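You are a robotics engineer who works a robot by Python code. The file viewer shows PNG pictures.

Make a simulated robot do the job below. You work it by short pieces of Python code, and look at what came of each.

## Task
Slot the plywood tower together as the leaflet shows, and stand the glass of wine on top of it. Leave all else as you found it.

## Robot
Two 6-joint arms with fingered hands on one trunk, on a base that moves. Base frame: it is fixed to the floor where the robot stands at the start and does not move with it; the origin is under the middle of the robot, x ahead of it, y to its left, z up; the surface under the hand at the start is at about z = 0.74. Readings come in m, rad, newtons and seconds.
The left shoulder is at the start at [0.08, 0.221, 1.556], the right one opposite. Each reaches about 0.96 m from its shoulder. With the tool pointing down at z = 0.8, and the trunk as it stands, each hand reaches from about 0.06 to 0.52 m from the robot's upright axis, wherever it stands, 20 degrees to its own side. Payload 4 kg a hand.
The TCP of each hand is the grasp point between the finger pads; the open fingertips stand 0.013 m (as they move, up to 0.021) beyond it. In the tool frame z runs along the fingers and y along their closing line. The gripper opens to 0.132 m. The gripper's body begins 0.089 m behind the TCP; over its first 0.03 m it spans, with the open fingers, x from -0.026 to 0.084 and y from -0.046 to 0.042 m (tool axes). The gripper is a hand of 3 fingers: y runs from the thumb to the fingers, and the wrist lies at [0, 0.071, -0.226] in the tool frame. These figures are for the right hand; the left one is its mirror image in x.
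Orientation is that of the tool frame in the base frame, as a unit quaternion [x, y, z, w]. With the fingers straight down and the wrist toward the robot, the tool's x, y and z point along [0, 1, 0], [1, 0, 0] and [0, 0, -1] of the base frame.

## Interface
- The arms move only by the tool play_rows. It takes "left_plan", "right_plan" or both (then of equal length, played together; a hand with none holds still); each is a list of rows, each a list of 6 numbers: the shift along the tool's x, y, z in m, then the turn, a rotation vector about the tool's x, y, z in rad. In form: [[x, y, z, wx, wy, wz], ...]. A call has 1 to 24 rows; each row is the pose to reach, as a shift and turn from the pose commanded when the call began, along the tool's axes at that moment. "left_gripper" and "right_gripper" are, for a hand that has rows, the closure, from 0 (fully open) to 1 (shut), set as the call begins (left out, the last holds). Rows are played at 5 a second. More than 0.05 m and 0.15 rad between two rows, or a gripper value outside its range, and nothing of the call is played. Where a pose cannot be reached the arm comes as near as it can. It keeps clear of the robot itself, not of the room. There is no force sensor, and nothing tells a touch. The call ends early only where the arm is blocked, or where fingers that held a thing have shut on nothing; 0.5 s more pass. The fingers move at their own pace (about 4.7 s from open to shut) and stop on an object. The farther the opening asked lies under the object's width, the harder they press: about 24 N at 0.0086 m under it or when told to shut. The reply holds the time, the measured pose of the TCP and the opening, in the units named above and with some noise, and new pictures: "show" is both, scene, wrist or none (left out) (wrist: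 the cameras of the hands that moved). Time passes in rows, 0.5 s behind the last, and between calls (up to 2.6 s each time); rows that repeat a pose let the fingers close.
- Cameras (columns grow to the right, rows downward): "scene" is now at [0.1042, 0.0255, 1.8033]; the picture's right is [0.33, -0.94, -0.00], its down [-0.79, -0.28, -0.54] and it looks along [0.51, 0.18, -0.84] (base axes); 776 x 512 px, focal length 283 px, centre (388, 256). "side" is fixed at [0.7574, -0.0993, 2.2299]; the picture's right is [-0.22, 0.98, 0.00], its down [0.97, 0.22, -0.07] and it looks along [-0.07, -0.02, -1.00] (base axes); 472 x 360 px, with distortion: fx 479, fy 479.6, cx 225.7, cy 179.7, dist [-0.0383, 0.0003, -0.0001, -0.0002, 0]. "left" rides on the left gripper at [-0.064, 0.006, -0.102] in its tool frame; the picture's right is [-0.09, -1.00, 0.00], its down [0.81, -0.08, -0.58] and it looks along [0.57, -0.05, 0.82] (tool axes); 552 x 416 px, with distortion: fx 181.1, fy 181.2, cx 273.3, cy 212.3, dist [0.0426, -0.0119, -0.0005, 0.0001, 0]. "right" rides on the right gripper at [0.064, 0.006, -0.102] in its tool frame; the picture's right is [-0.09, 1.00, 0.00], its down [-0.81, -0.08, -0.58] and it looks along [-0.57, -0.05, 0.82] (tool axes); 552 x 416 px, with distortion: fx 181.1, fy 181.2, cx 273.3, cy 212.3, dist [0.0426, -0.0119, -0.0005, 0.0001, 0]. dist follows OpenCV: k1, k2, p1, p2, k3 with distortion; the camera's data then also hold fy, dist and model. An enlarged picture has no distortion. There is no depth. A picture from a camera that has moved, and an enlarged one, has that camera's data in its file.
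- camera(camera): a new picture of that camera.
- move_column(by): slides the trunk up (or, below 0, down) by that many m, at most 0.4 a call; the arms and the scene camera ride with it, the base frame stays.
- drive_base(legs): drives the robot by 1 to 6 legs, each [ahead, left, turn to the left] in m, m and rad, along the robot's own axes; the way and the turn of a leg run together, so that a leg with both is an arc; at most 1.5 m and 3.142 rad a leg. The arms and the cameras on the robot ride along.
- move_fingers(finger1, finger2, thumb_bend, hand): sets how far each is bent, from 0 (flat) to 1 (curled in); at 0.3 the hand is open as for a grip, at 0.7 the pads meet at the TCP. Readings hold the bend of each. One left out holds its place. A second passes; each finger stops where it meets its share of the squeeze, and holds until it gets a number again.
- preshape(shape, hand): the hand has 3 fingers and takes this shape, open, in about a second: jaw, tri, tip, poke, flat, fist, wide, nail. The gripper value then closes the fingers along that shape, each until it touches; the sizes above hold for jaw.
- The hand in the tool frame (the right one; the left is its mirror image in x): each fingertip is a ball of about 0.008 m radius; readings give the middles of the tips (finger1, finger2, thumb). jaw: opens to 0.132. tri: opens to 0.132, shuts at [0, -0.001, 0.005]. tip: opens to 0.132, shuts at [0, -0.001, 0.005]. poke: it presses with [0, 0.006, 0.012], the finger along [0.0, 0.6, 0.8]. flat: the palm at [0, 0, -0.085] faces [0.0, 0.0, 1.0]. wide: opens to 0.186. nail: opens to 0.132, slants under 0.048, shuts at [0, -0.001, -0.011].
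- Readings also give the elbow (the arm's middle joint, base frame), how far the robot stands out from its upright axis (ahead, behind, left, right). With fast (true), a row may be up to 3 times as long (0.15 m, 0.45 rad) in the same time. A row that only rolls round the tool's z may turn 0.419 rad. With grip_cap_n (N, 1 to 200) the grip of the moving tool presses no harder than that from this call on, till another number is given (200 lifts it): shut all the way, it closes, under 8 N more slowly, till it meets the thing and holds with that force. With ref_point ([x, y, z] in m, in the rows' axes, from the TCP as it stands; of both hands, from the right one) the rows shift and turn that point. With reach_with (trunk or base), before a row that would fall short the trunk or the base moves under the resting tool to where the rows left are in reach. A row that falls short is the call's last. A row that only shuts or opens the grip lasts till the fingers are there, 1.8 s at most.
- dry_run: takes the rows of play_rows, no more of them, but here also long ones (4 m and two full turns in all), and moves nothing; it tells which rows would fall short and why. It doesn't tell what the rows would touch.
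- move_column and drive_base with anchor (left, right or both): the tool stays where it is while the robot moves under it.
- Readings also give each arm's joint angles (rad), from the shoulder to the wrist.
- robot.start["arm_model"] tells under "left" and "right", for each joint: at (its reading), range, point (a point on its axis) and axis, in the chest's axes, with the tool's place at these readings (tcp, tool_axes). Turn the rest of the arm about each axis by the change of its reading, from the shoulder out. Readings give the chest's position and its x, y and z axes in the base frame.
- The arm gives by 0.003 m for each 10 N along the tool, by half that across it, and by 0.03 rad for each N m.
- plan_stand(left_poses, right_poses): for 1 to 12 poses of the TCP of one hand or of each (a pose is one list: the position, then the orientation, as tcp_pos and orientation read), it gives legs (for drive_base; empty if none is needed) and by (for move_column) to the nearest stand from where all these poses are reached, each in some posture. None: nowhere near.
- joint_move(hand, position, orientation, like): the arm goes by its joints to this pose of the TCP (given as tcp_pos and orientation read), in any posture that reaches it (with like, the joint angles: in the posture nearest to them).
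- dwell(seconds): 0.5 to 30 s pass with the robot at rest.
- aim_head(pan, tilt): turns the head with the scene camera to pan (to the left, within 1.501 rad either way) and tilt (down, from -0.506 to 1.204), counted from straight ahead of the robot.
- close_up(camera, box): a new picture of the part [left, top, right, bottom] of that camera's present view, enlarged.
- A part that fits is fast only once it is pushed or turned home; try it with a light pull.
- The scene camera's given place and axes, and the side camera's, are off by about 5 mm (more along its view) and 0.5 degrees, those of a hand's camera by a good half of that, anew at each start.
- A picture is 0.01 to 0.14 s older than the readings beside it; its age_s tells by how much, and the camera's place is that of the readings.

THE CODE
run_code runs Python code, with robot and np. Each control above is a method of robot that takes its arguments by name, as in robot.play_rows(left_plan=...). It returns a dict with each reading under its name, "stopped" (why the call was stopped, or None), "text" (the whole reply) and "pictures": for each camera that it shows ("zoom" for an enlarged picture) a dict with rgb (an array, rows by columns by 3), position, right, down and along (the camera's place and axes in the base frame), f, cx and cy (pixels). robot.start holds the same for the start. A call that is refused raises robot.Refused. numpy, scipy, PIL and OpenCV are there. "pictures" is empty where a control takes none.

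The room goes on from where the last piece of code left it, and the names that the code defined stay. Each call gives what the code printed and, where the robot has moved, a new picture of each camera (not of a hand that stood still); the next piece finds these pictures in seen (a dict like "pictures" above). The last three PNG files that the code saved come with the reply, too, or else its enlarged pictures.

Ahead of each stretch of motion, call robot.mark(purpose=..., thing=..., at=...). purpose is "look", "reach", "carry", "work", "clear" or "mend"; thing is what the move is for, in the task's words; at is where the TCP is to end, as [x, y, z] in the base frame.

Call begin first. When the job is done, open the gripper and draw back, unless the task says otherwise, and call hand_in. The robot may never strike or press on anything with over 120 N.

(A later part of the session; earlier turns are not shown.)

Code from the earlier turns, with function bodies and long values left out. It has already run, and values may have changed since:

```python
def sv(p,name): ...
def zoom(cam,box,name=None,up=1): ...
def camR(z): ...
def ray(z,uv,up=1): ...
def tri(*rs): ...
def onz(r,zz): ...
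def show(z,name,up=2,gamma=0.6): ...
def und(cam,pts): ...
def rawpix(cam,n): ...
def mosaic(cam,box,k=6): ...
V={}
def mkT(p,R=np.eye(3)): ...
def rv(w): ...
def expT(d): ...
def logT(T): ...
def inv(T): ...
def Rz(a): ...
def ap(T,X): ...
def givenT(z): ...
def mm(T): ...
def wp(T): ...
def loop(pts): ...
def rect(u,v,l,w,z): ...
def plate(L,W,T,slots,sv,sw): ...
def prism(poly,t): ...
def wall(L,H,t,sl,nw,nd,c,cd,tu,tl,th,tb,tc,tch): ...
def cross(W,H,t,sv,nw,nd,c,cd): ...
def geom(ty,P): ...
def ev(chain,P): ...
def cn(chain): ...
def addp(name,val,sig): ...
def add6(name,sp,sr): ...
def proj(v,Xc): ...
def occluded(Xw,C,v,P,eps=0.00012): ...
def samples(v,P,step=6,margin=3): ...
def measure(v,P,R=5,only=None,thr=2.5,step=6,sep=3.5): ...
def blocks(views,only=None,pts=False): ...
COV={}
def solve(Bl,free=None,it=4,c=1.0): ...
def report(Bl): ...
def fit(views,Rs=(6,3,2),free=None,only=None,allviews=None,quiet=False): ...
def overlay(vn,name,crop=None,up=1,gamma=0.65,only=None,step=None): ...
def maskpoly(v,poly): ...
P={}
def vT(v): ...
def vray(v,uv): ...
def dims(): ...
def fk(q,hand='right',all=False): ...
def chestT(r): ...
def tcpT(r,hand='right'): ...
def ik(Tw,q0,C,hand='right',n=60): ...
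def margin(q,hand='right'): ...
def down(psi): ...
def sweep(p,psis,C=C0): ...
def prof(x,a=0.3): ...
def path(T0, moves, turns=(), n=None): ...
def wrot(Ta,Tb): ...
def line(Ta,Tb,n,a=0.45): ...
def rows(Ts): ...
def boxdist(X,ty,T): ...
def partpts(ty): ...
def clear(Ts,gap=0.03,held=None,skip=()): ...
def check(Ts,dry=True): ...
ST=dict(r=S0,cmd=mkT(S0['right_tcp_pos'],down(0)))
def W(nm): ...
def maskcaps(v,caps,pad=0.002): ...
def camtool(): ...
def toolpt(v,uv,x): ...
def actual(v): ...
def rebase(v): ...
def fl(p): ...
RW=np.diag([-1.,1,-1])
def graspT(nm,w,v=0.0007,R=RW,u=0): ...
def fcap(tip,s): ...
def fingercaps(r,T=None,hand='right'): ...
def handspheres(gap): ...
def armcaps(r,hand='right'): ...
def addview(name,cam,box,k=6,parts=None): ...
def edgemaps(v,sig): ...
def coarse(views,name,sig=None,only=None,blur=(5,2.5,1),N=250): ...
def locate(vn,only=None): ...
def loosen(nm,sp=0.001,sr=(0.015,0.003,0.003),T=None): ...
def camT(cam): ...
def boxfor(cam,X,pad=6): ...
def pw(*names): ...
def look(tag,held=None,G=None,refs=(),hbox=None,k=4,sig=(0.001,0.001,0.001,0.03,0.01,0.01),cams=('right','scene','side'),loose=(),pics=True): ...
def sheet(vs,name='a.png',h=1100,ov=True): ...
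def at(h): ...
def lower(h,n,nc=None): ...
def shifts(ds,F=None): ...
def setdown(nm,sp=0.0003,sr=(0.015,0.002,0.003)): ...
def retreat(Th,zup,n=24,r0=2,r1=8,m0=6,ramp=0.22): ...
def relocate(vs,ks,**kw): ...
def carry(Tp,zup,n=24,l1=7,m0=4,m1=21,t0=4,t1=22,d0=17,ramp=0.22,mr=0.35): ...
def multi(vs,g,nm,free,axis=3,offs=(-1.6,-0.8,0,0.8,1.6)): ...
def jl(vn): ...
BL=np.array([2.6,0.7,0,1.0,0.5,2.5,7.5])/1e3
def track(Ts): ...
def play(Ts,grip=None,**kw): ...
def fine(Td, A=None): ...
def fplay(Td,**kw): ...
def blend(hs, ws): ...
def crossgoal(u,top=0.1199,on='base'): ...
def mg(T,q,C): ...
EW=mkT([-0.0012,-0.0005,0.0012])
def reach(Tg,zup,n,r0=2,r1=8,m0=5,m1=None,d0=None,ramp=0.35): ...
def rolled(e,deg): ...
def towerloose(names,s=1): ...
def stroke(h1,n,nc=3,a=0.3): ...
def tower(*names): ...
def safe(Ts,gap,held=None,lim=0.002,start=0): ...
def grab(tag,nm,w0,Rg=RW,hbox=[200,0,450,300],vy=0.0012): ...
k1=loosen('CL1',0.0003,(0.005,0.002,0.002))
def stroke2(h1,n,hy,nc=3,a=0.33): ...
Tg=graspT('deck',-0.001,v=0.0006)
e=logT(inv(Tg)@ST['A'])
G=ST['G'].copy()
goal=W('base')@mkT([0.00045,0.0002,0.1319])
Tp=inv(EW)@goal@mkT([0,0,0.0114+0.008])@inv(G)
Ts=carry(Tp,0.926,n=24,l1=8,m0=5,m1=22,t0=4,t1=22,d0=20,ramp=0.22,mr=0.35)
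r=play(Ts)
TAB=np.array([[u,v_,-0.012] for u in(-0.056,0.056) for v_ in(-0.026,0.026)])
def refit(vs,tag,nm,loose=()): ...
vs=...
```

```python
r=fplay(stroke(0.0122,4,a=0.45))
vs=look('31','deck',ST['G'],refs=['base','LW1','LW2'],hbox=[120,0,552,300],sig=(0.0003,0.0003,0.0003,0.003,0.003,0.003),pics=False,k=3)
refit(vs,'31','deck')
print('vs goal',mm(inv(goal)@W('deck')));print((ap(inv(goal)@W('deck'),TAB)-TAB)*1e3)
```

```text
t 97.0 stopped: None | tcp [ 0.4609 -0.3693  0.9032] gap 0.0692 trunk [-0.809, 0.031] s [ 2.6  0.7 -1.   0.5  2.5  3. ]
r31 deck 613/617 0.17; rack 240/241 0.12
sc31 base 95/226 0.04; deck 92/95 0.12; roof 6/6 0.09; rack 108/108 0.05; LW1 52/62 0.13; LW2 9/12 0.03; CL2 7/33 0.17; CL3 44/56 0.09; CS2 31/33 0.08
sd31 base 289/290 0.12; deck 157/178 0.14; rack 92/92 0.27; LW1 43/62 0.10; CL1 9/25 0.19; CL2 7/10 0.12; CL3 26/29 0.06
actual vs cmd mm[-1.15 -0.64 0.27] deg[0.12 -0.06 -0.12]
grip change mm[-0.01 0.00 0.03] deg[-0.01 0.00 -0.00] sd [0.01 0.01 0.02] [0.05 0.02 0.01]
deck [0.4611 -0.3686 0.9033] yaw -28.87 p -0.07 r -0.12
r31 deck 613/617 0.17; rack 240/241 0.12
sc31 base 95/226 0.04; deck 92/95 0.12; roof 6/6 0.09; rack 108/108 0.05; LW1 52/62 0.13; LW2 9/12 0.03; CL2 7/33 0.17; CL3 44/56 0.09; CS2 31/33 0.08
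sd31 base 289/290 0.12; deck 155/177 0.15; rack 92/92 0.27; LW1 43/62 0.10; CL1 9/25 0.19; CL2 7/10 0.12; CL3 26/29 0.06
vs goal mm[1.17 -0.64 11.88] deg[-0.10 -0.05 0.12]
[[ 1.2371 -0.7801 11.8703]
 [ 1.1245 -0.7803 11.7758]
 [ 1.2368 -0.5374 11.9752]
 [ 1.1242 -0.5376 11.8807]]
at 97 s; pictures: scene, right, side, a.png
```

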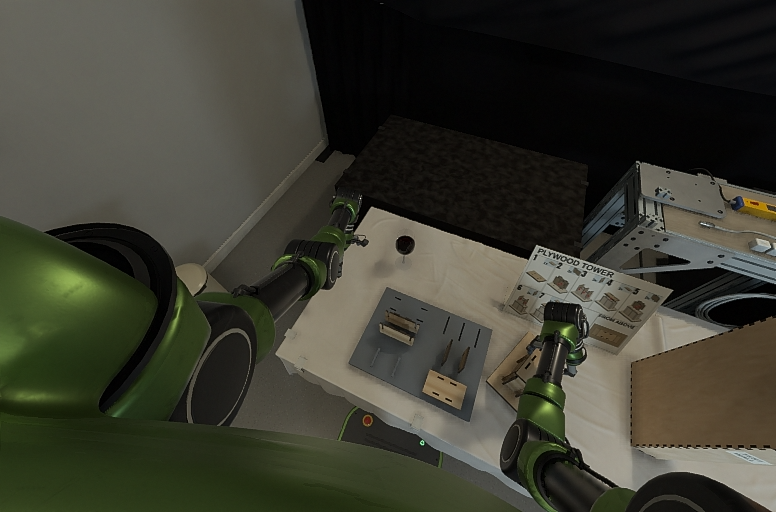

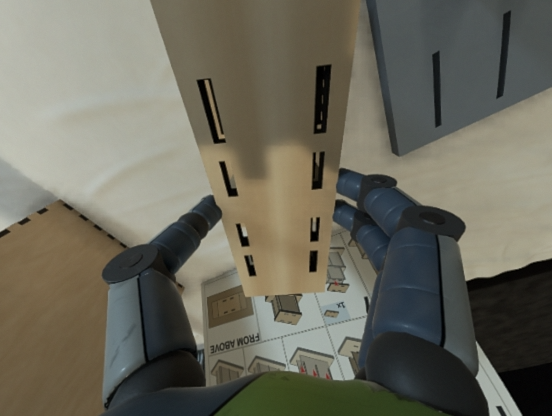

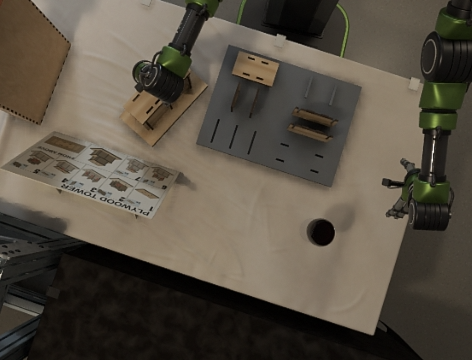

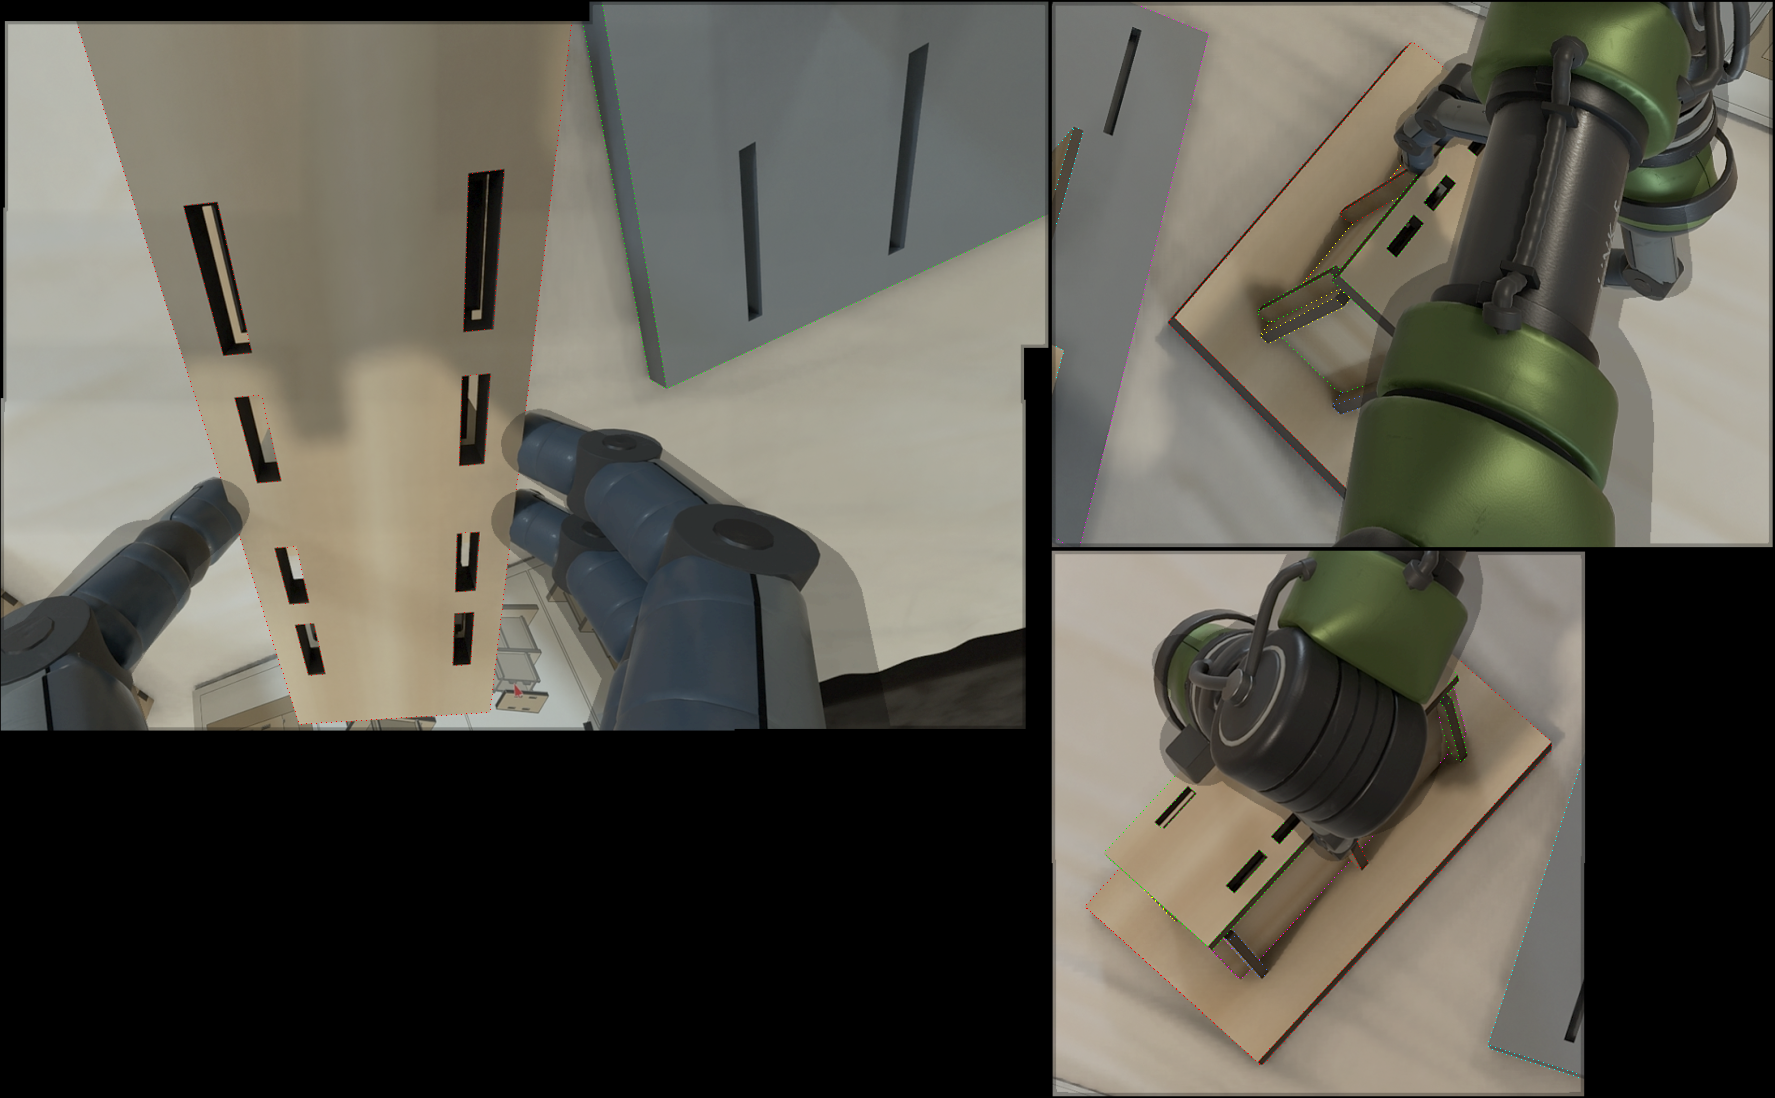

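```python
jl('r30');jl('r31')
Td=blend([0.0116,0.0106,0.0085,0.0055,0.002,-0.0008,-0.002],[0.6]+[0.75]*6)
robot.mark(purpose='work',thing='deck plate, pressed onto the tabs',at=fl(Td[-1][:3,3]))
r=fplay(Td)
ks=towerloose(['base'])
vs=look('32','deck',ST['G'],refs=['base','LW1','LW2'],hbox=[120,0,552,300],sig=(0.0005,0.0005,0.001,0.01,0.01,0.005),pics=False,k=3,loose=ks)
refit(vs,'32','deck',ks);print('base moved',mm(expT(P[ks[0]])))
print('vs goal',mm(inv(goal)@W('deck')));print((ap(inv(goal)@W('deck'),TAB)-TAB)*1e3)
```

```text
r30 err mm[2.02 -0.10 -2.05] deg[0.11 -0.08 -0.11] wrist [-2.   1.5  1.9]
    dq cmd [1304.6    4.8  398.   138.1 -735.9  235.3] act-cmd [-2.4 -7.2 14.6 -2.8 -5.7 -3.7] read-cmd [  1.4 -14.9  31.1  -3.2  -7.2 -10.5]
r31 err mm[0.79 -0.73 -1.75] deg[0.24 -0.13 -0.24] wrist [-1.3  0.9  1.5]
    dq cmd [  4.7   6.5 -31.2   4.9  21.3  12.9] act-cmd [-1.5 -4.9 10.5 -5.4 -2.2 -4.7] read-cmd [  1.7 -12.4  27.3  -6.1  -6.5 -11.4]
t 98.7 stopped: None | tcp [ 0.4601 -0.3666  0.8903] gap 0.0692 trunk [-0.809, 0.031] s [-2.6  0.7 -1.   0.5  2.5  3. ]
r32 deck 557/605 0.16; rack 204/245 0.26; LW1 72/82 0.08; LW2 3/142 0.47
sc32 base 92/222 0.13; deck 52/98 0.63; roof 13/13 0.03; rack 106/106 0.23; LW1 22/64 0.66; LW2 6/10 0.37; CL2 4/29 0.20; CL3 35/52 0.47; CS2 42/45 0.07
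sd32 base 289/290 0.07; deck 36/165 1.66; rack 92/92 0.27; LW1 30/69 0.31; LW2 3/55 0.34; CL1 7/22 0.57; CL2 4/6 0.63; CL3 9/23 1.13
actual vs cmd mm[0.72 0.75 0.81] deg[-0.81 0.56 -0.16]
grip change mm[0.04 -0.04 -0.25] deg[-0.04 -0.18 0.11] sd [0.01 0.01 0.02] [0.06 0.02 0.01]
deck [0.4602 -0.3669 0.8889] yaw -28.90 p 0.35 r 0.81
r32 deck 615/618 0.17; rack 244/245 0.16
sc32 base 92/223 0.03; deck 89/97 0.11; roof 12/12 0.12; rack 106/106 0.12; LW1 22/52 0.53; LW2 7/11 0.41; CL2 3/27 0.31; CL3 30/49 0.42; CS2 41/44 0.06
sd32 base 289/290 0.09; deck 152/179 0.11; rack 92/92 0.27; LW1 30/54 0.28; LW2 3/23 0.34; CL1 7/22 0.57; CL2 4/6 0.63; CL3 9/23 1.13
base moved mm[-0.02 0.04 -0.01] deg[-0.00 -0.00 -0.00]
vs goal mm[-0.67 2.16 0.12] deg[0.03 0.04 0.03]
[[-0.6636  2.1381  0.1441]
 [-0.6869  2.1381  0.1752]
 [-0.6637  2.1882  0.0722]
 [-0.6869  2.1882  0.1033]]
at 99 s; pictures: scene, right, side, a.png
```

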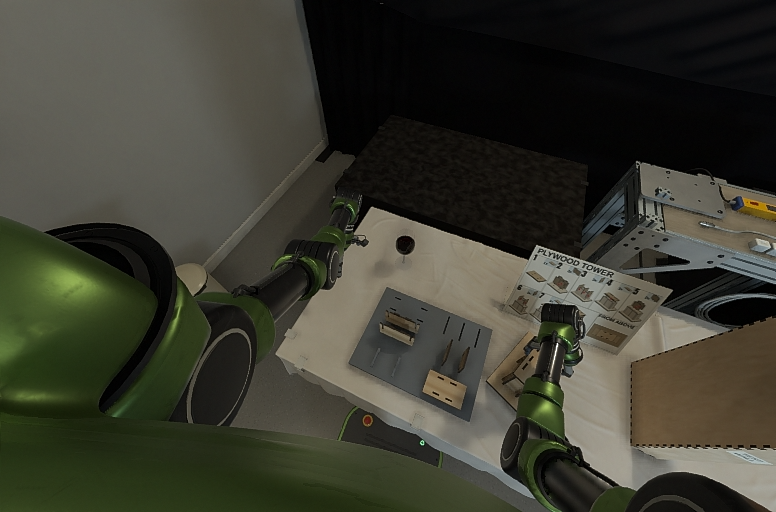

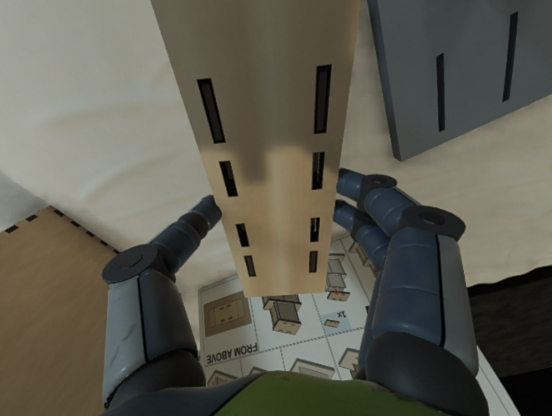

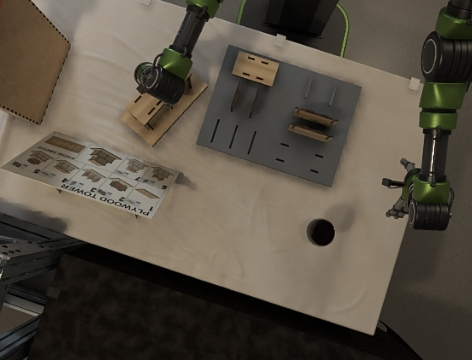

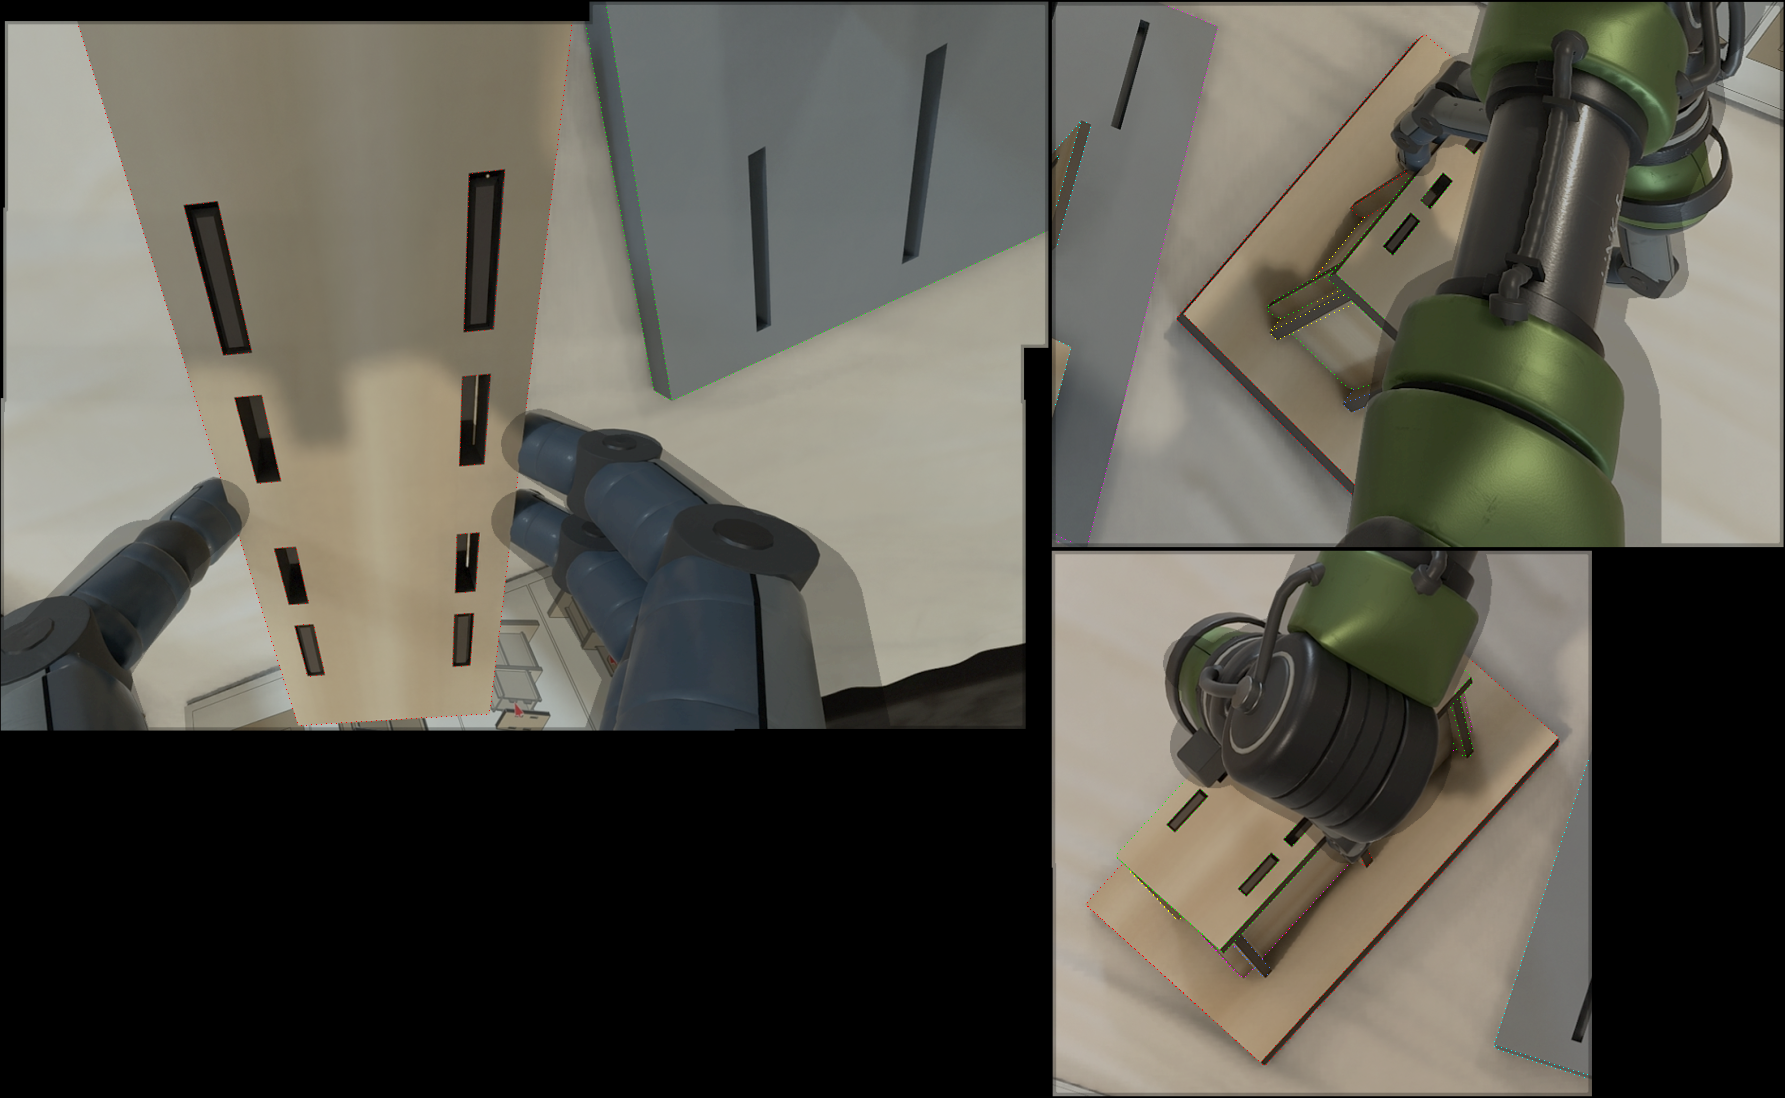

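```python
jl('r32')
S_=handspheres(0.0195);print('model clearance at r2',(boxdist(ap(actual(V['r2']),S_[:,:3]),'LW',ev(V['r0']['parts']['LW1'][1],P))-S_[:,3]).min())
setdown('deck')
ST['cmd']=ST['true'].copy()
Ts=path(ST['cmd'],[([0,0,0.002],0,2),([0,0,0.035],2,6)])
robot.mark(purpose='clear',thing='deck plate',at=fl(Ts[-1][:3,3]))
r=play(Ts,0.32)
kd=loosen('deck',[0.001,0.002,0.0002],[0.001,0.001,0.003]);ks=towerloose(['base'])+towerloose(['LW1','LW2','CL3','CL2','CL1'],3)
vs=look('33',refs=['deck','base'],hbox=[120,0,552,300],pics=False,k=3,cams=('scene','side'))
relocate(vs,[kd]);fit(vs,(4,3,2),free=ks+[kd,'n_sc33']);sheet(vs);tower('deck','LW1','LW2','CL3','CL2','CL1')
```

```text
r32 err mm[1.33 -0.42 -3.59] deg[0.16 0.09 -0.06] wrist [-0.8  0.6  3.4]
    dq cmd [ -6.    6.4 -48.9   5.   32.   27.8] act-cmd [ -1.1  -4.9  16.3  -3.1 -11.1  -8.2] read-cmd [  3.7  -9.8  27.2  -3.1 -11.6 -15.2]
model clearance at r2 0.0020429811685084686
t 101.7 stopped: None | tcp [ 0.4588 -0.3663  0.926 ] gap 0.0879 trunk [-0.809, 0.031] s [-2.6 -0.7  1.  -0.5 -2.5 -3. ]
sc33 base 96/229 0.10; deck 72/123 0.34; roof 13/13 0.07; rack 109/109 0.09; LW1 45/57 0.14; LW2 12/15 0.14; CL2 2/33 0.18; CL3 42/52 0.21; CS2 43/47 0.15
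sd33 base 293/294 0.08; deck 38/199 1.19; rack 92/92 0.27; LW1 41/70 0.32; LW2 3/23 0.21; CL1 8/22 0.30; CL2 7/9 0.53; CL3 22/26 0.55
sc33 base 97/229 0.06; deck 114/127 0.12; roof 13/13 0.06; rack 109/109 0.06; LW1 46/57 0.08; LW2 11/15 0.08; CL2 3/40 0.16; CL3 45/55 0.14; CS2 43/47 0.07
sd33 base 293/294 0.08; deck 167/194 0.13; rack 92/92 0.27; LW1 42/71 0.32; LW2 3/23 0.21; CL1 8/23 0.30; CL2 7/9 0.53; CL3 22/27 0.55
deck_193 mm[0.02 -1.93 0.04] deg[-0.03 0.00 0.01]
sc33 base 97/229 0.04; deck 115/127 0.12; roof 13/13 0.03; rack 109/109 0.07; LW1 46/57 0.08; LW2 12/15 0.03; CL2 3/40 0.27; CL3 43/55 0.12; CS2 43/47 0.07
sd33 base 293/294 0.10; deck 165/194 0.13; rack 92/92 0.27; LW1 44/71 0.15; LW2 3/23 0.20; CL1 8/23 0.03; CL2 7/9 0.11; CL3 22/27 0.04
  deck [-0.0002 0.0004 0.1320] yaw 0.02 p 0.04 r 0.00
  LW1 [0.0003 0.0262 0.0000] yaw -0.02 p -0.01 r 0.03
  LW2 [0.0003 -0.0258 0.0000] yaw -0.01 p 0.02 r -0.06
  CL3 [-0.0875 0.0004 0.1195] yaw 90.02 p -0.04 r -0.07
  CL2 [0.0005 0.0003 0.1195] yaw 90.08 p -0.03 r 0.01
  CL1 [0.0885 0.0007 0.1195] yaw 90.02 p 0.17 r 0.01
at 102 s; pictures: scene, right, side, a.png
```

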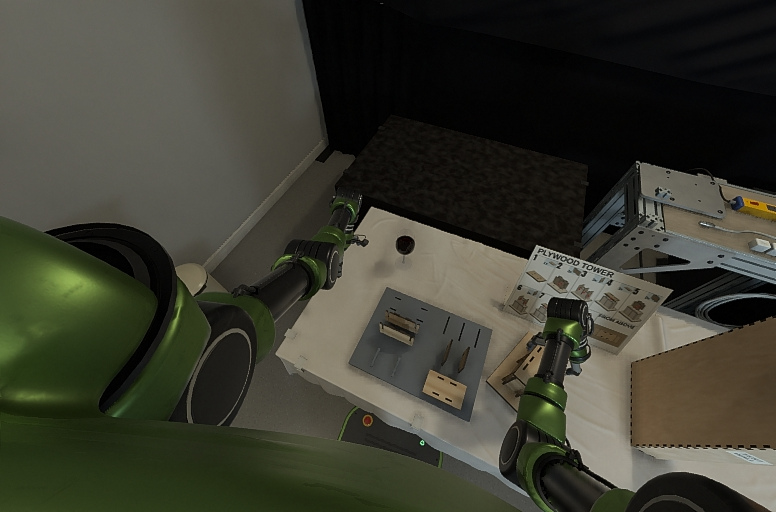

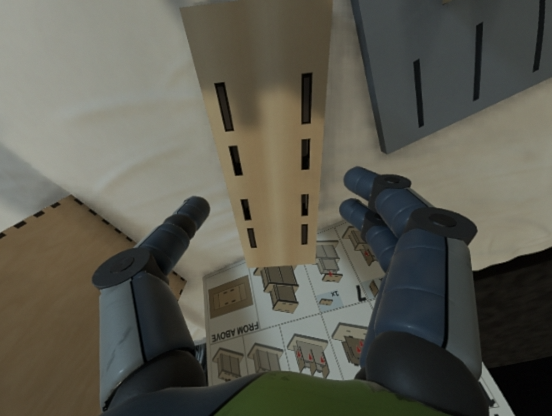

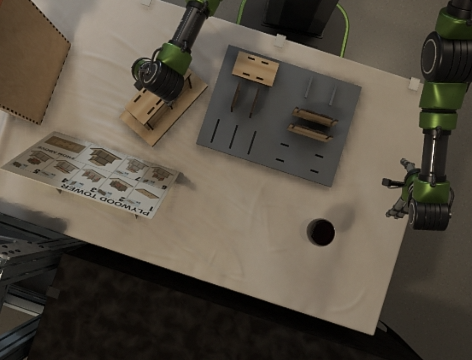

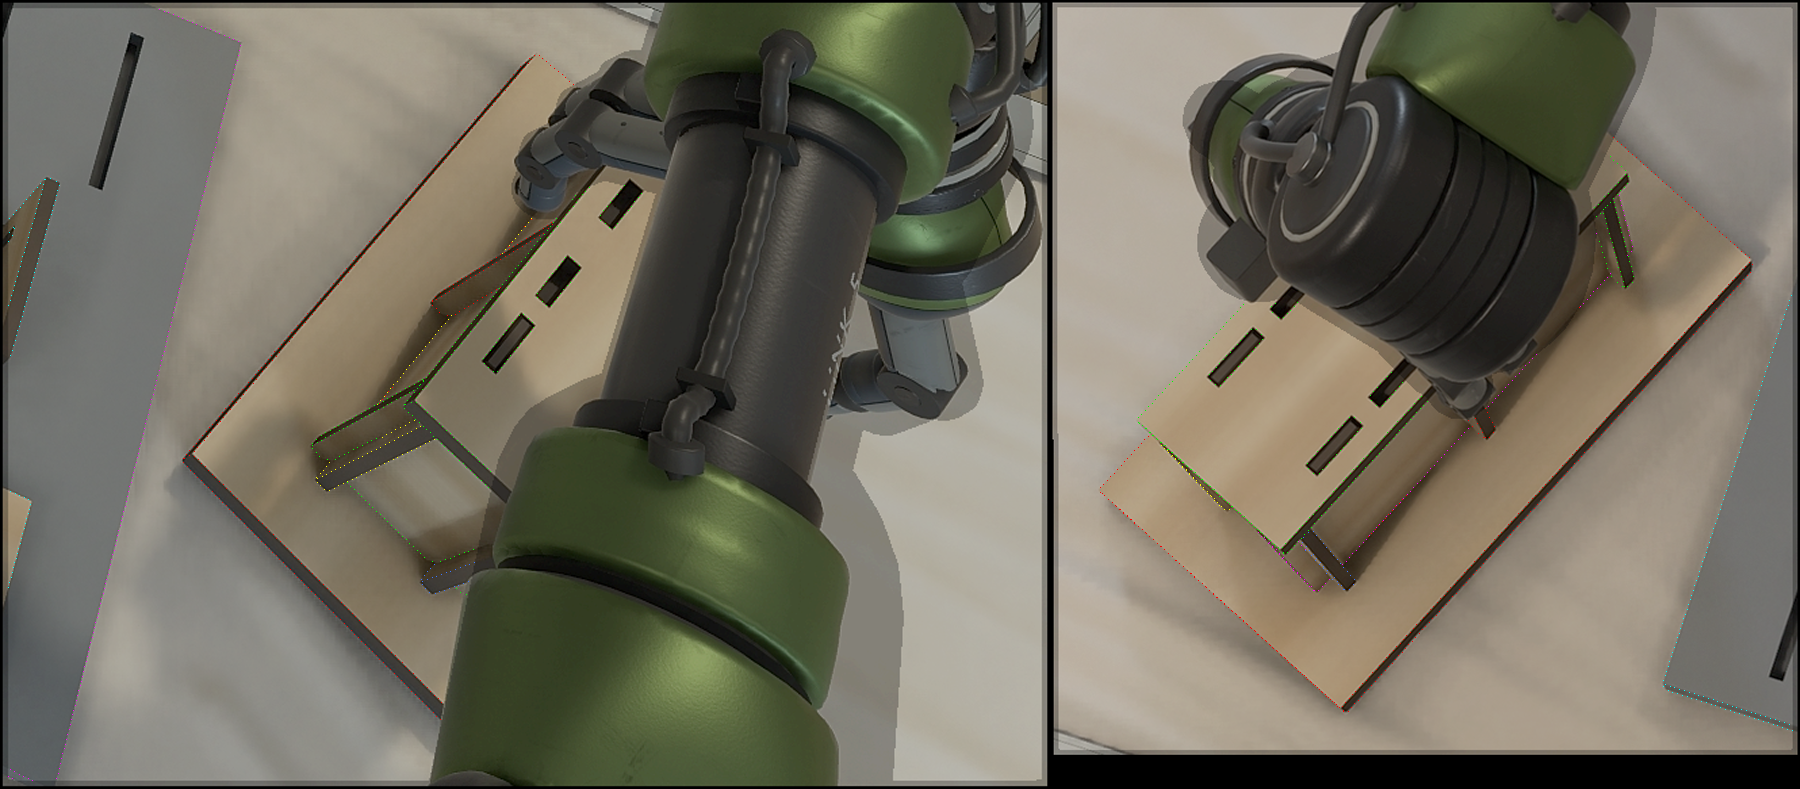

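```python
BL[:]=np.array([0.3,0.3,0,0.5,0.1,1.0,1.0])/1e3;ST['s']=np.clip(ST['s'],-BL,BL)
EW=mkT([-0.0017,-0.0002,0.0016])
def fly(Tg,n=24,m1=20,t1=19,d0=17,zup=None,ramp=0.28):
    ST['cmd']=ST['true'].copy();T0=ST['cmd'];Th=inv(EW)@Tg;d=(Th-T0)[:3,3];up=0 if zup is None else zup-T0[2,3]
    return path(T0,[([0,0,up],6,d0+3),([d[0],d[1],0],0,m1,0.45),([0,0,d[2]-up],d0,n,0.5)],[(wrot(T0,Th),0,t1,ramp)],n)
Tg=graspT('SW1',0.079,v=-0.0007)
Ts=fly(Tg,zup=0.9,d0=18);check(Ts,False);clear(Ts,0.017);safe(Ts,0.017,lim=0.003)
robot.mark(purpose='reach',thing='first short wall',at=fl(Tg[:3,3]))
r=play(Ts,0.87)
k1=loosen('SW1',0.0003,(0.005,0.002,0.002));k2=loosen('SW2',0.0003,(0.005,0.002,0.002));ks=towerloose(['base','deck'])
vs=look('34',refs=['SW1','base','deck'],hbox=[100,0,450,300],loose=[k1,k2]+ks,k=3)
print('hand vs grasp',mm(inv(Tg)@ST['A']),mm(expT(P[k1])),mm(expT(P[k2])));tower('deck')
```

```text
margins [0.25 0.26 0.28 0.32 0.37 0.41 0.44 0.47 0.49 0.52 0.55 0.58 0.63 0.69 0.76 0.82 0.85 0.87 0.87 0.9  0.95 0.99 0.99 0.99] qend [-0.88  0.17  0.    1.12 -0.69 -0.98 -1.87] max step [0.042 0.145]
clear: hand-deck 18.3@0, hand-LW1 24.6@3, hand-LW2 31.4@0, hand-CL2 30.9@0, hand-SW1 2.1@21, hand-SW2 2.0@23
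Traceback (most recent call last):
  File "code53", line 7, in <module>
    Ts=fly(Tg,zup=0.9,d0=18);check(Ts,False);clear(Ts,0.017);safe(Ts,0.017,lim=0.003)
                                                             ~~~~^^^^^^^^^^^^^^^^^^^^
  File "code39", line 13, in safe
    assert worst[0]>lim,worst
           ^^^^^^^^^^^^
AssertionError: (np.float64(0.001979226419115458), 'SW2@23')
at 102 s; pictures: none, as the robot has not moved
```

```python
Tg=graspT('SW1',0.082,v=-0.0002)
Ts=fly(Tg,zup=0.9,d0=18);check(Ts,False);Ta=[EW@T for T in Ts];clear(Ta,0.017);safe(Ta,0.017,lim=0.003)
robot.mark(purpose='reach',thing='first short wall',at=fl(Tg[:3,3]))
r=play(Ts,0.87)
k1=loosen('SW1',0.0003,(0.005,0.002,0.002));k2=loosen('SW2',0.0003,(0.005,0.002,0.002));ks=towerloose(['base','deck'])
vs=look('34',refs=['SW1','base','deck'],hbox=[100,0,450,300],loose=[k1,k2]+ks,k=3)
print('hand vs grasp',mm(inv(Tg)@ST['A']),mm(expT(P[k1])),mm(expT(P[k2])));tower('deck')
```

```text
margins [0.25 0.26 0.28 0.32 0.37 0.41 0.44 0.47 0.49 0.52 0.55 0.58 0.63 0.69 0.76 0.81 0.85 0.87 0.87 0.9  0.94 0.99 0.99 0.99] qend [-0.88  0.17  0.    1.13 -0.69 -0.99 -1.88] max step [0.042 0.145]
clear: hand-deck 19.9@0, hand-LW1 25.1@3, hand-LW2 32.7@0, hand-CL2 32.5@0, hand-SW1 4.3@21, hand-SW2 5.7@23
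t 107.0 stopped: None | tcp [0.4167 0.0962 0.8428] gap 0.0175 trunk [-0.809, 0.031] s [-0.3  0.3 -0.5 -0.1  1.   1. ]
r34 rack 134/134 0.05; SW1 269/442 0.15; SW2 352/415 0.10
sc34 base 182/313 0.07; deck 330/353 0.13; roof 20/20 0.08; rack 197/201 0.04; LW1 52/64 0.13; LW2 33/39 0.17; CL1 3/44 0.58; CL2 4/40 0.54; CL3 52/68 0.16; CS1 61/72 0.07; CS2 68/74 0.08
sd34 base 319/320 0.11; deck 377/410 0.10; roof 246/248 0.06; rack 234/236 0.11; LW1 56/83 0.15; SW1 75/105 0.10; SW2 120/166 0.08; CL1 8/23 0.07; CL2 20/25 0.18; CL3 22/27 0.05; CS1 43/74 0.14; CS2 65/74 0.12
actual vs cmd mm[-0.76 -0.19 -1.46] deg[0.08 0.14 -0.09]
hand vs grasp mm[-1.11 -1.87 0.14] deg[0.08 0.14 -0.09] mm[0.03 -0.18 -0.03] deg[-0.09 0.02 -0.03] mm[0.05 -0.01 -0.05] deg[0.02 -0.00 -0.02]
  deck [-0.0001 0.0004 0.1320] yaw 0.03 p 0.03 r -0.06
at 107 s; pictures: scene, right, side, a.png
```

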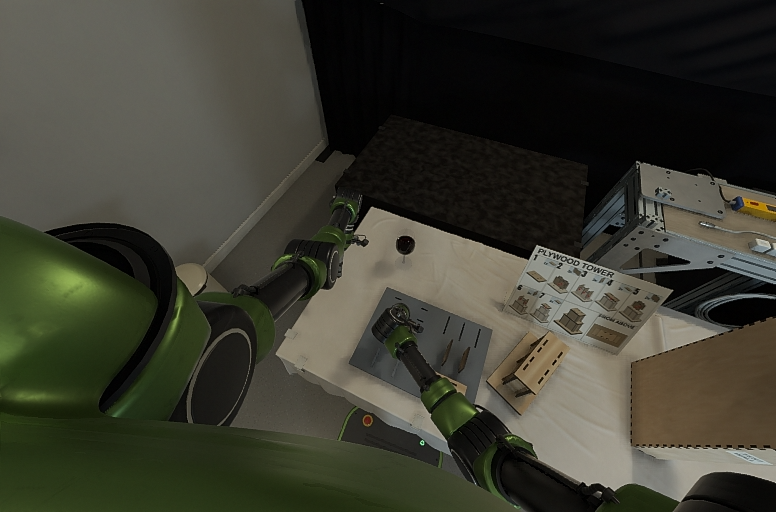

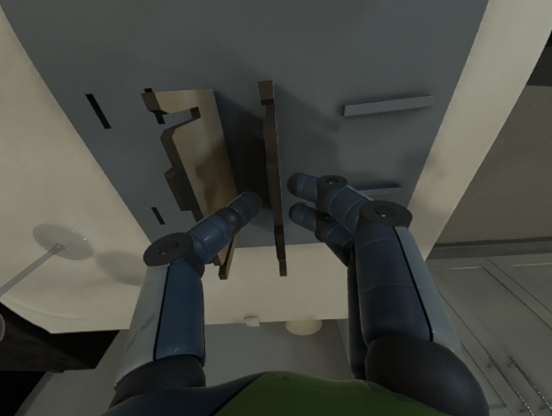

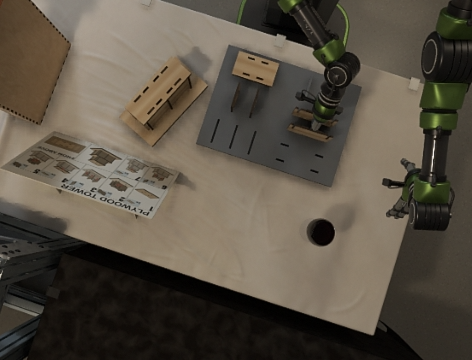

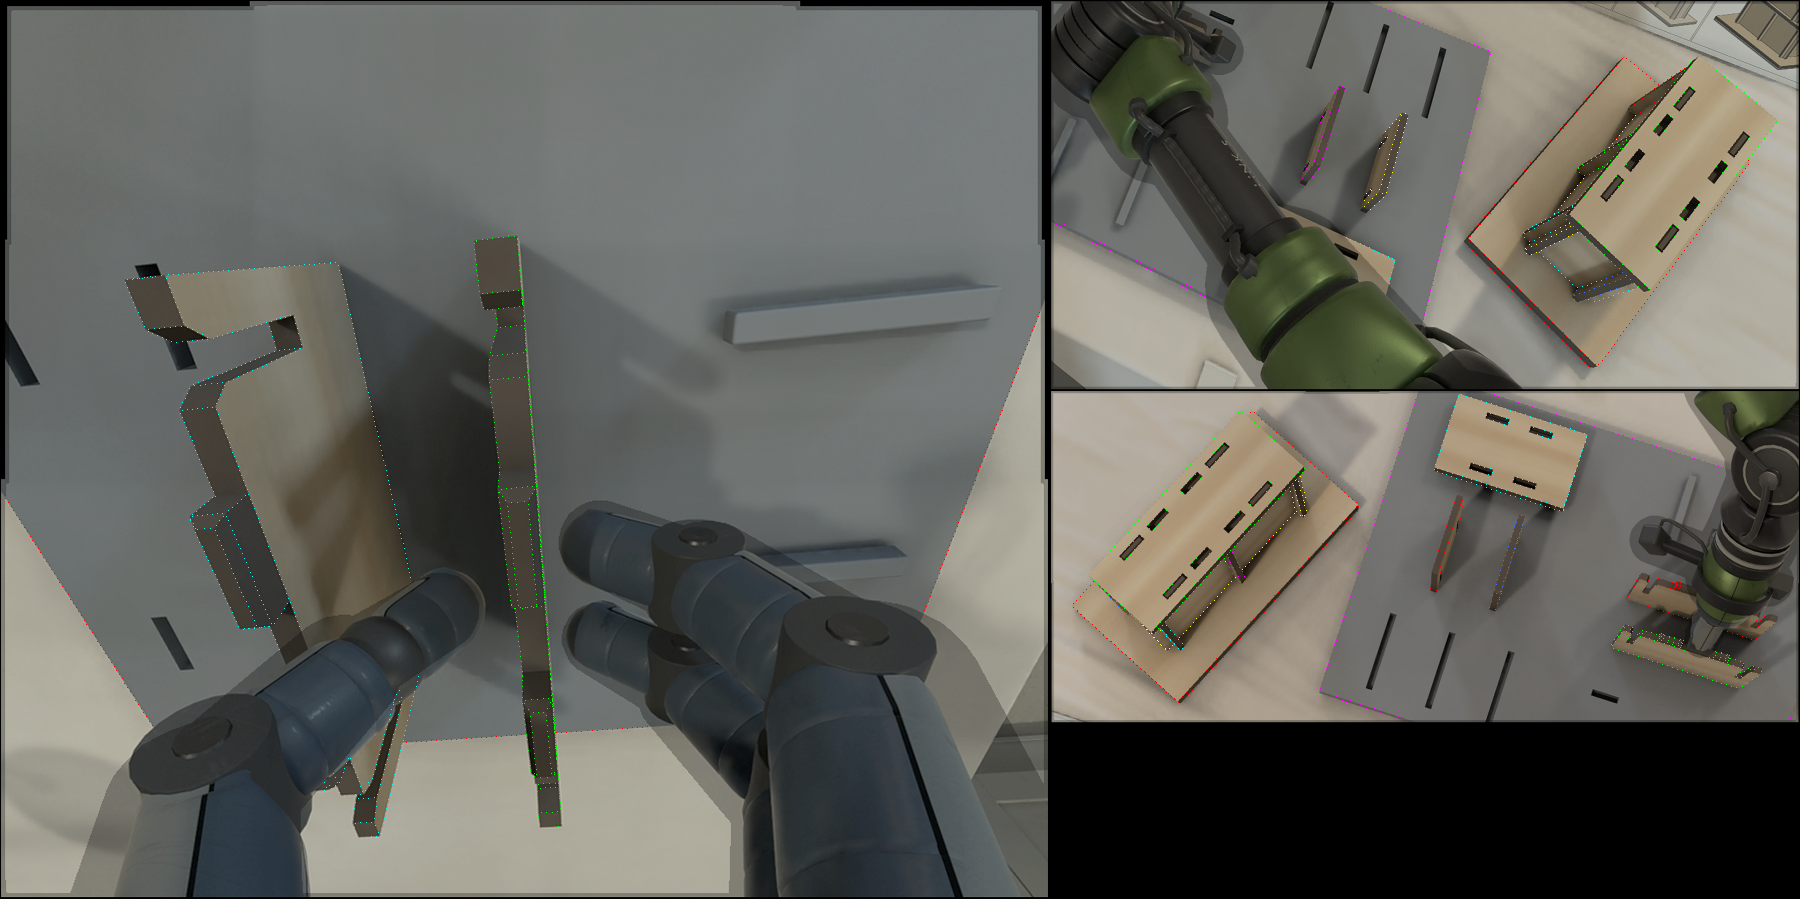

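```python
EW=mkT([-0.0013,-0.0002,0.0016])
e=grab('35','SW1',0.082,vy=0.0007)
G=rolled(e,4);goal=W('deck')@mkT([0,-0.026,0])
ST['cmd']=ST['true'].copy();Tp=inv(EW)@goal@mkT([0,0,0.0114+0.007])@inv(G)
Ts=carry(Tp,1.002,n=24,l1=8,m0=5,m1=22,t0=4,t1=22,d0=20,ramp=0.22,mr=0.4);check(Ts);clear(Ts[1:],0.002,('SW1',G));safe(Ts,0.002,('SW1',G),0.004,3)
```

```text
t 108.8 stopped: None | tcp [0.4162 0.0953 0.8432] gap 0.0024 trunk [-0.809, 0.031] s [-0.3 -0.3  0.5 -0.1 -1.   1. ]
[[0.0113, 0.0079, 0.0048], [-0.0126, 0.0089, 0.0056], [0.0002, -0.009, 0.0034]]
r35 rack 126/126 0.04; SW1 297/525 0.13; SW2 140/150 0.12
actual vs cmd mm[0.91 0.31 0.14] deg[-0.08 0.01 -0.05]
grip change mm[-0.85 -0.13 -1.30] deg[0.17 -0.21 0.05] sd [0.01 0.01 0.03] [0.02 0.04 0.01]
SW1 [0.4154 0.0963 0.7619] yaw 84.99 p -0.20 r -0.21
in hand mm[0.19 0.57 -1.41] deg[0.18 -0.33 0.16]
margins [0.98 0.98 0.91 0.82 0.72 0.63 0.55 0.47 0.41 0.36 0.32 0.29 0.28 0.27 0.26 0.26 0.24 0.21 0.17 0.14 0.12 0.13 0.15 0.15] qend [ 0.3   0.09  0.    1.68 -0.64 -1.86 -1.53] max step [0.048 0.142]
dry: every row is in reach
right fingertips at the last pose, as now bent (base frame): [[0.441, -0.378, 0.987], [0.462, -0.389, 0.987], [0.443, -0.399, 0.987]]
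clear: hand-SW2 15.4@0, SW1-rack 3.1@0, SW1-SW2 37.9@0, SW1-deck 5.4@22, SW1-CL3 33.4@15, SW1-LW1 19.0@15, SW1-CL2 20.1@22, SW1-LW2 13.5@22, SW1-CL1 35.2@22
at 109 s; pictures: scene, right, side, a.png
```

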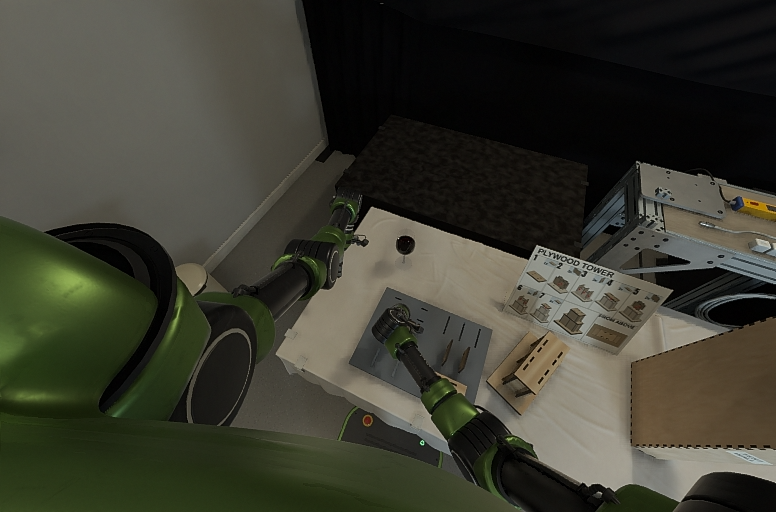

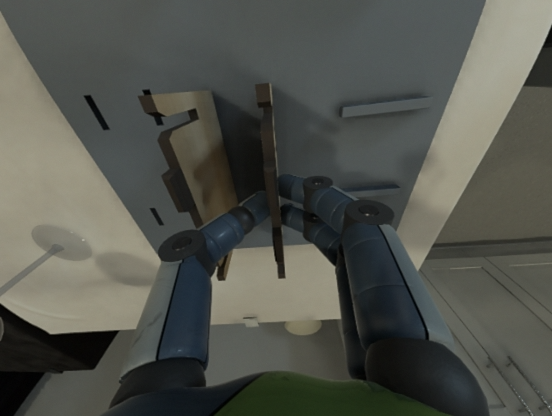

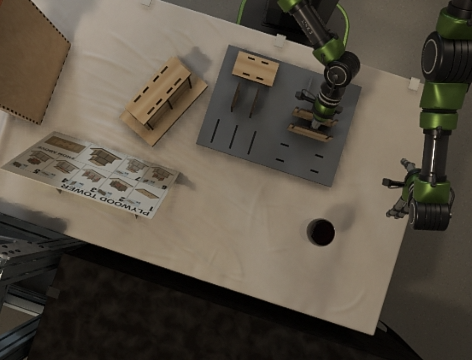

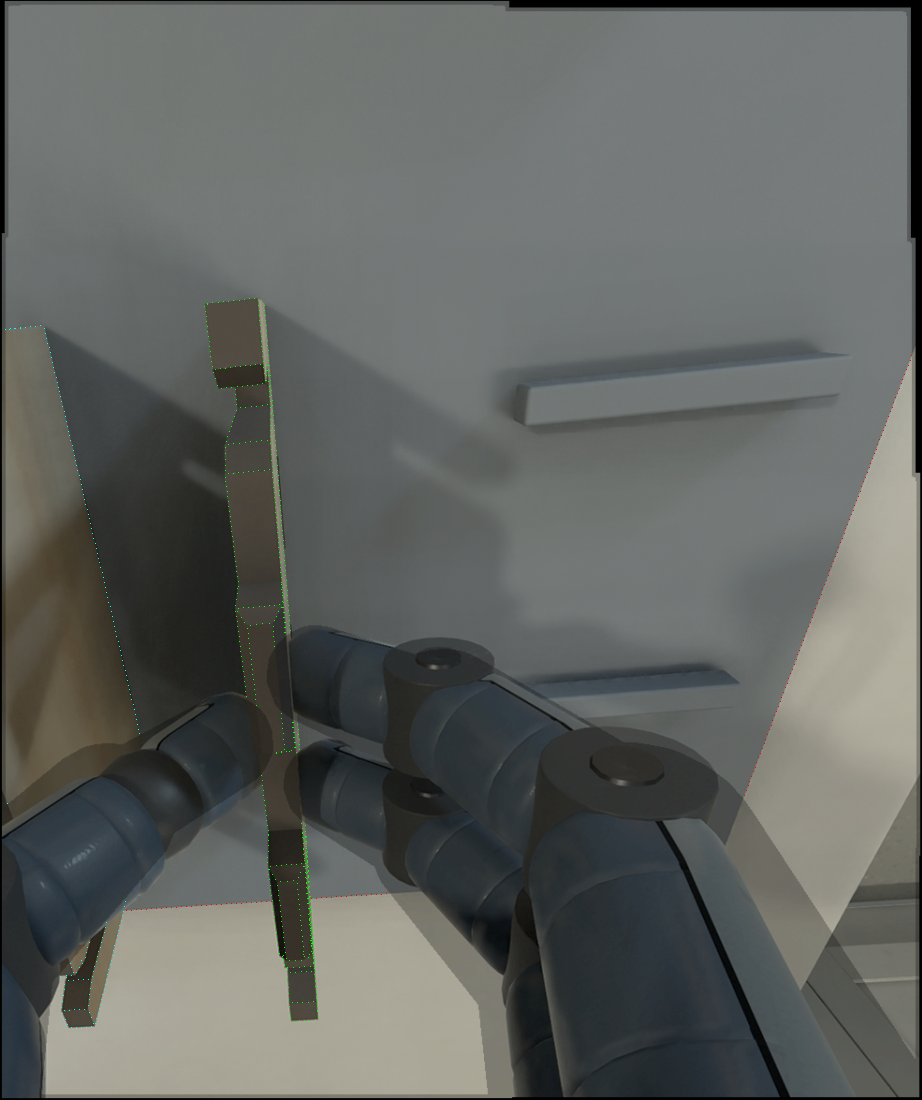

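```python
robot.mark(purpose='carry',thing='first short wall, to its slots in the deck',at=fl((goal@inv(G))[:3,3]))
r=play(Ts)
addp('tbS',0.0114,0.002)
vs=look('36','SW1',G,refs=['base','deck'],sig=(0.001,0.001,0.001,0.03,0.015,0.015),loose=['tbS'])
TS=np.array([[-0.022,0,-0.0114],[0.022,0,-0.0114]])
def tabs(nm): print('vs goal',mm(inv(goal)@W(nm)));print((ap(inv(goal)@W(nm),TS)-TS*[1,1,0])*1e3)
tabs('SW1');print(P['tbS'],COV['tbS']);jl('r36')
```

```text
t 113.8 stopped: None | tcp [ 0.4483 -0.3913  0.9921] gap 0.0023 trunk [-0.809, 0.031] s [ 0.3 -0.3 -0.5  0.1  1.   1. ]
r36 base 184/184 0.08; deck 350/393 0.20; rack 30/30 0.27; SW1 320/563 0.09
sc36 base 132/266 0.05; deck 236/261 0.10; rack 101/101 0.05; LW1 55/63 0.10; LW2 33/39 0.18; SW1 40/55 0.15; CL2 3/40 0.67; CL3 56/68 0.11
sd36 base 319/320 0.12; deck 276/317 0.12; rack 92/92 0.28; LW1 56/83 0.11; SW1 45/87 0.05; CL1 8/23 0.03; CL2 20/25 0.07; CL3 21/27 0.12
actual vs cmd mm[0.43 -1.00 -1.63] deg[-0.05 0.17 -0.12]
grip change mm[-0.00 0.08 -0.03] deg[0.63 -0.39 0.25] sd [0.01 0.01 0.03] [0.01 0.03 0.01]
SW1 [0.4478 -0.3911 0.9099] yaw -29.11 p -0.21 r -0.65
vs goal mm[0.94 -1.04 18.39] deg[-0.58 -0.22 -0.15]
[[ 0.9801 -1.0962  6.904 ]
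 [ 0.9796 -1.2087  7.0731]]
[0.0117] [0.0003]
r36 err mm[0.41 -1.04 -1.64] deg[-0.05 0.17 -0.12] wrist [-0.6 -1.2  1.6]
    dq cmd [1182.1  -72.8  541.5   44.3 -872.8  342.7] act-cmd [ 3.3 -0.   4.7  0.  -2.7 -8.8] read-cmd [  8.6  -6.1  18.5   0.6  -3.3 -15.4]
at 114 s; pictures: scene, right, side, a.png
```

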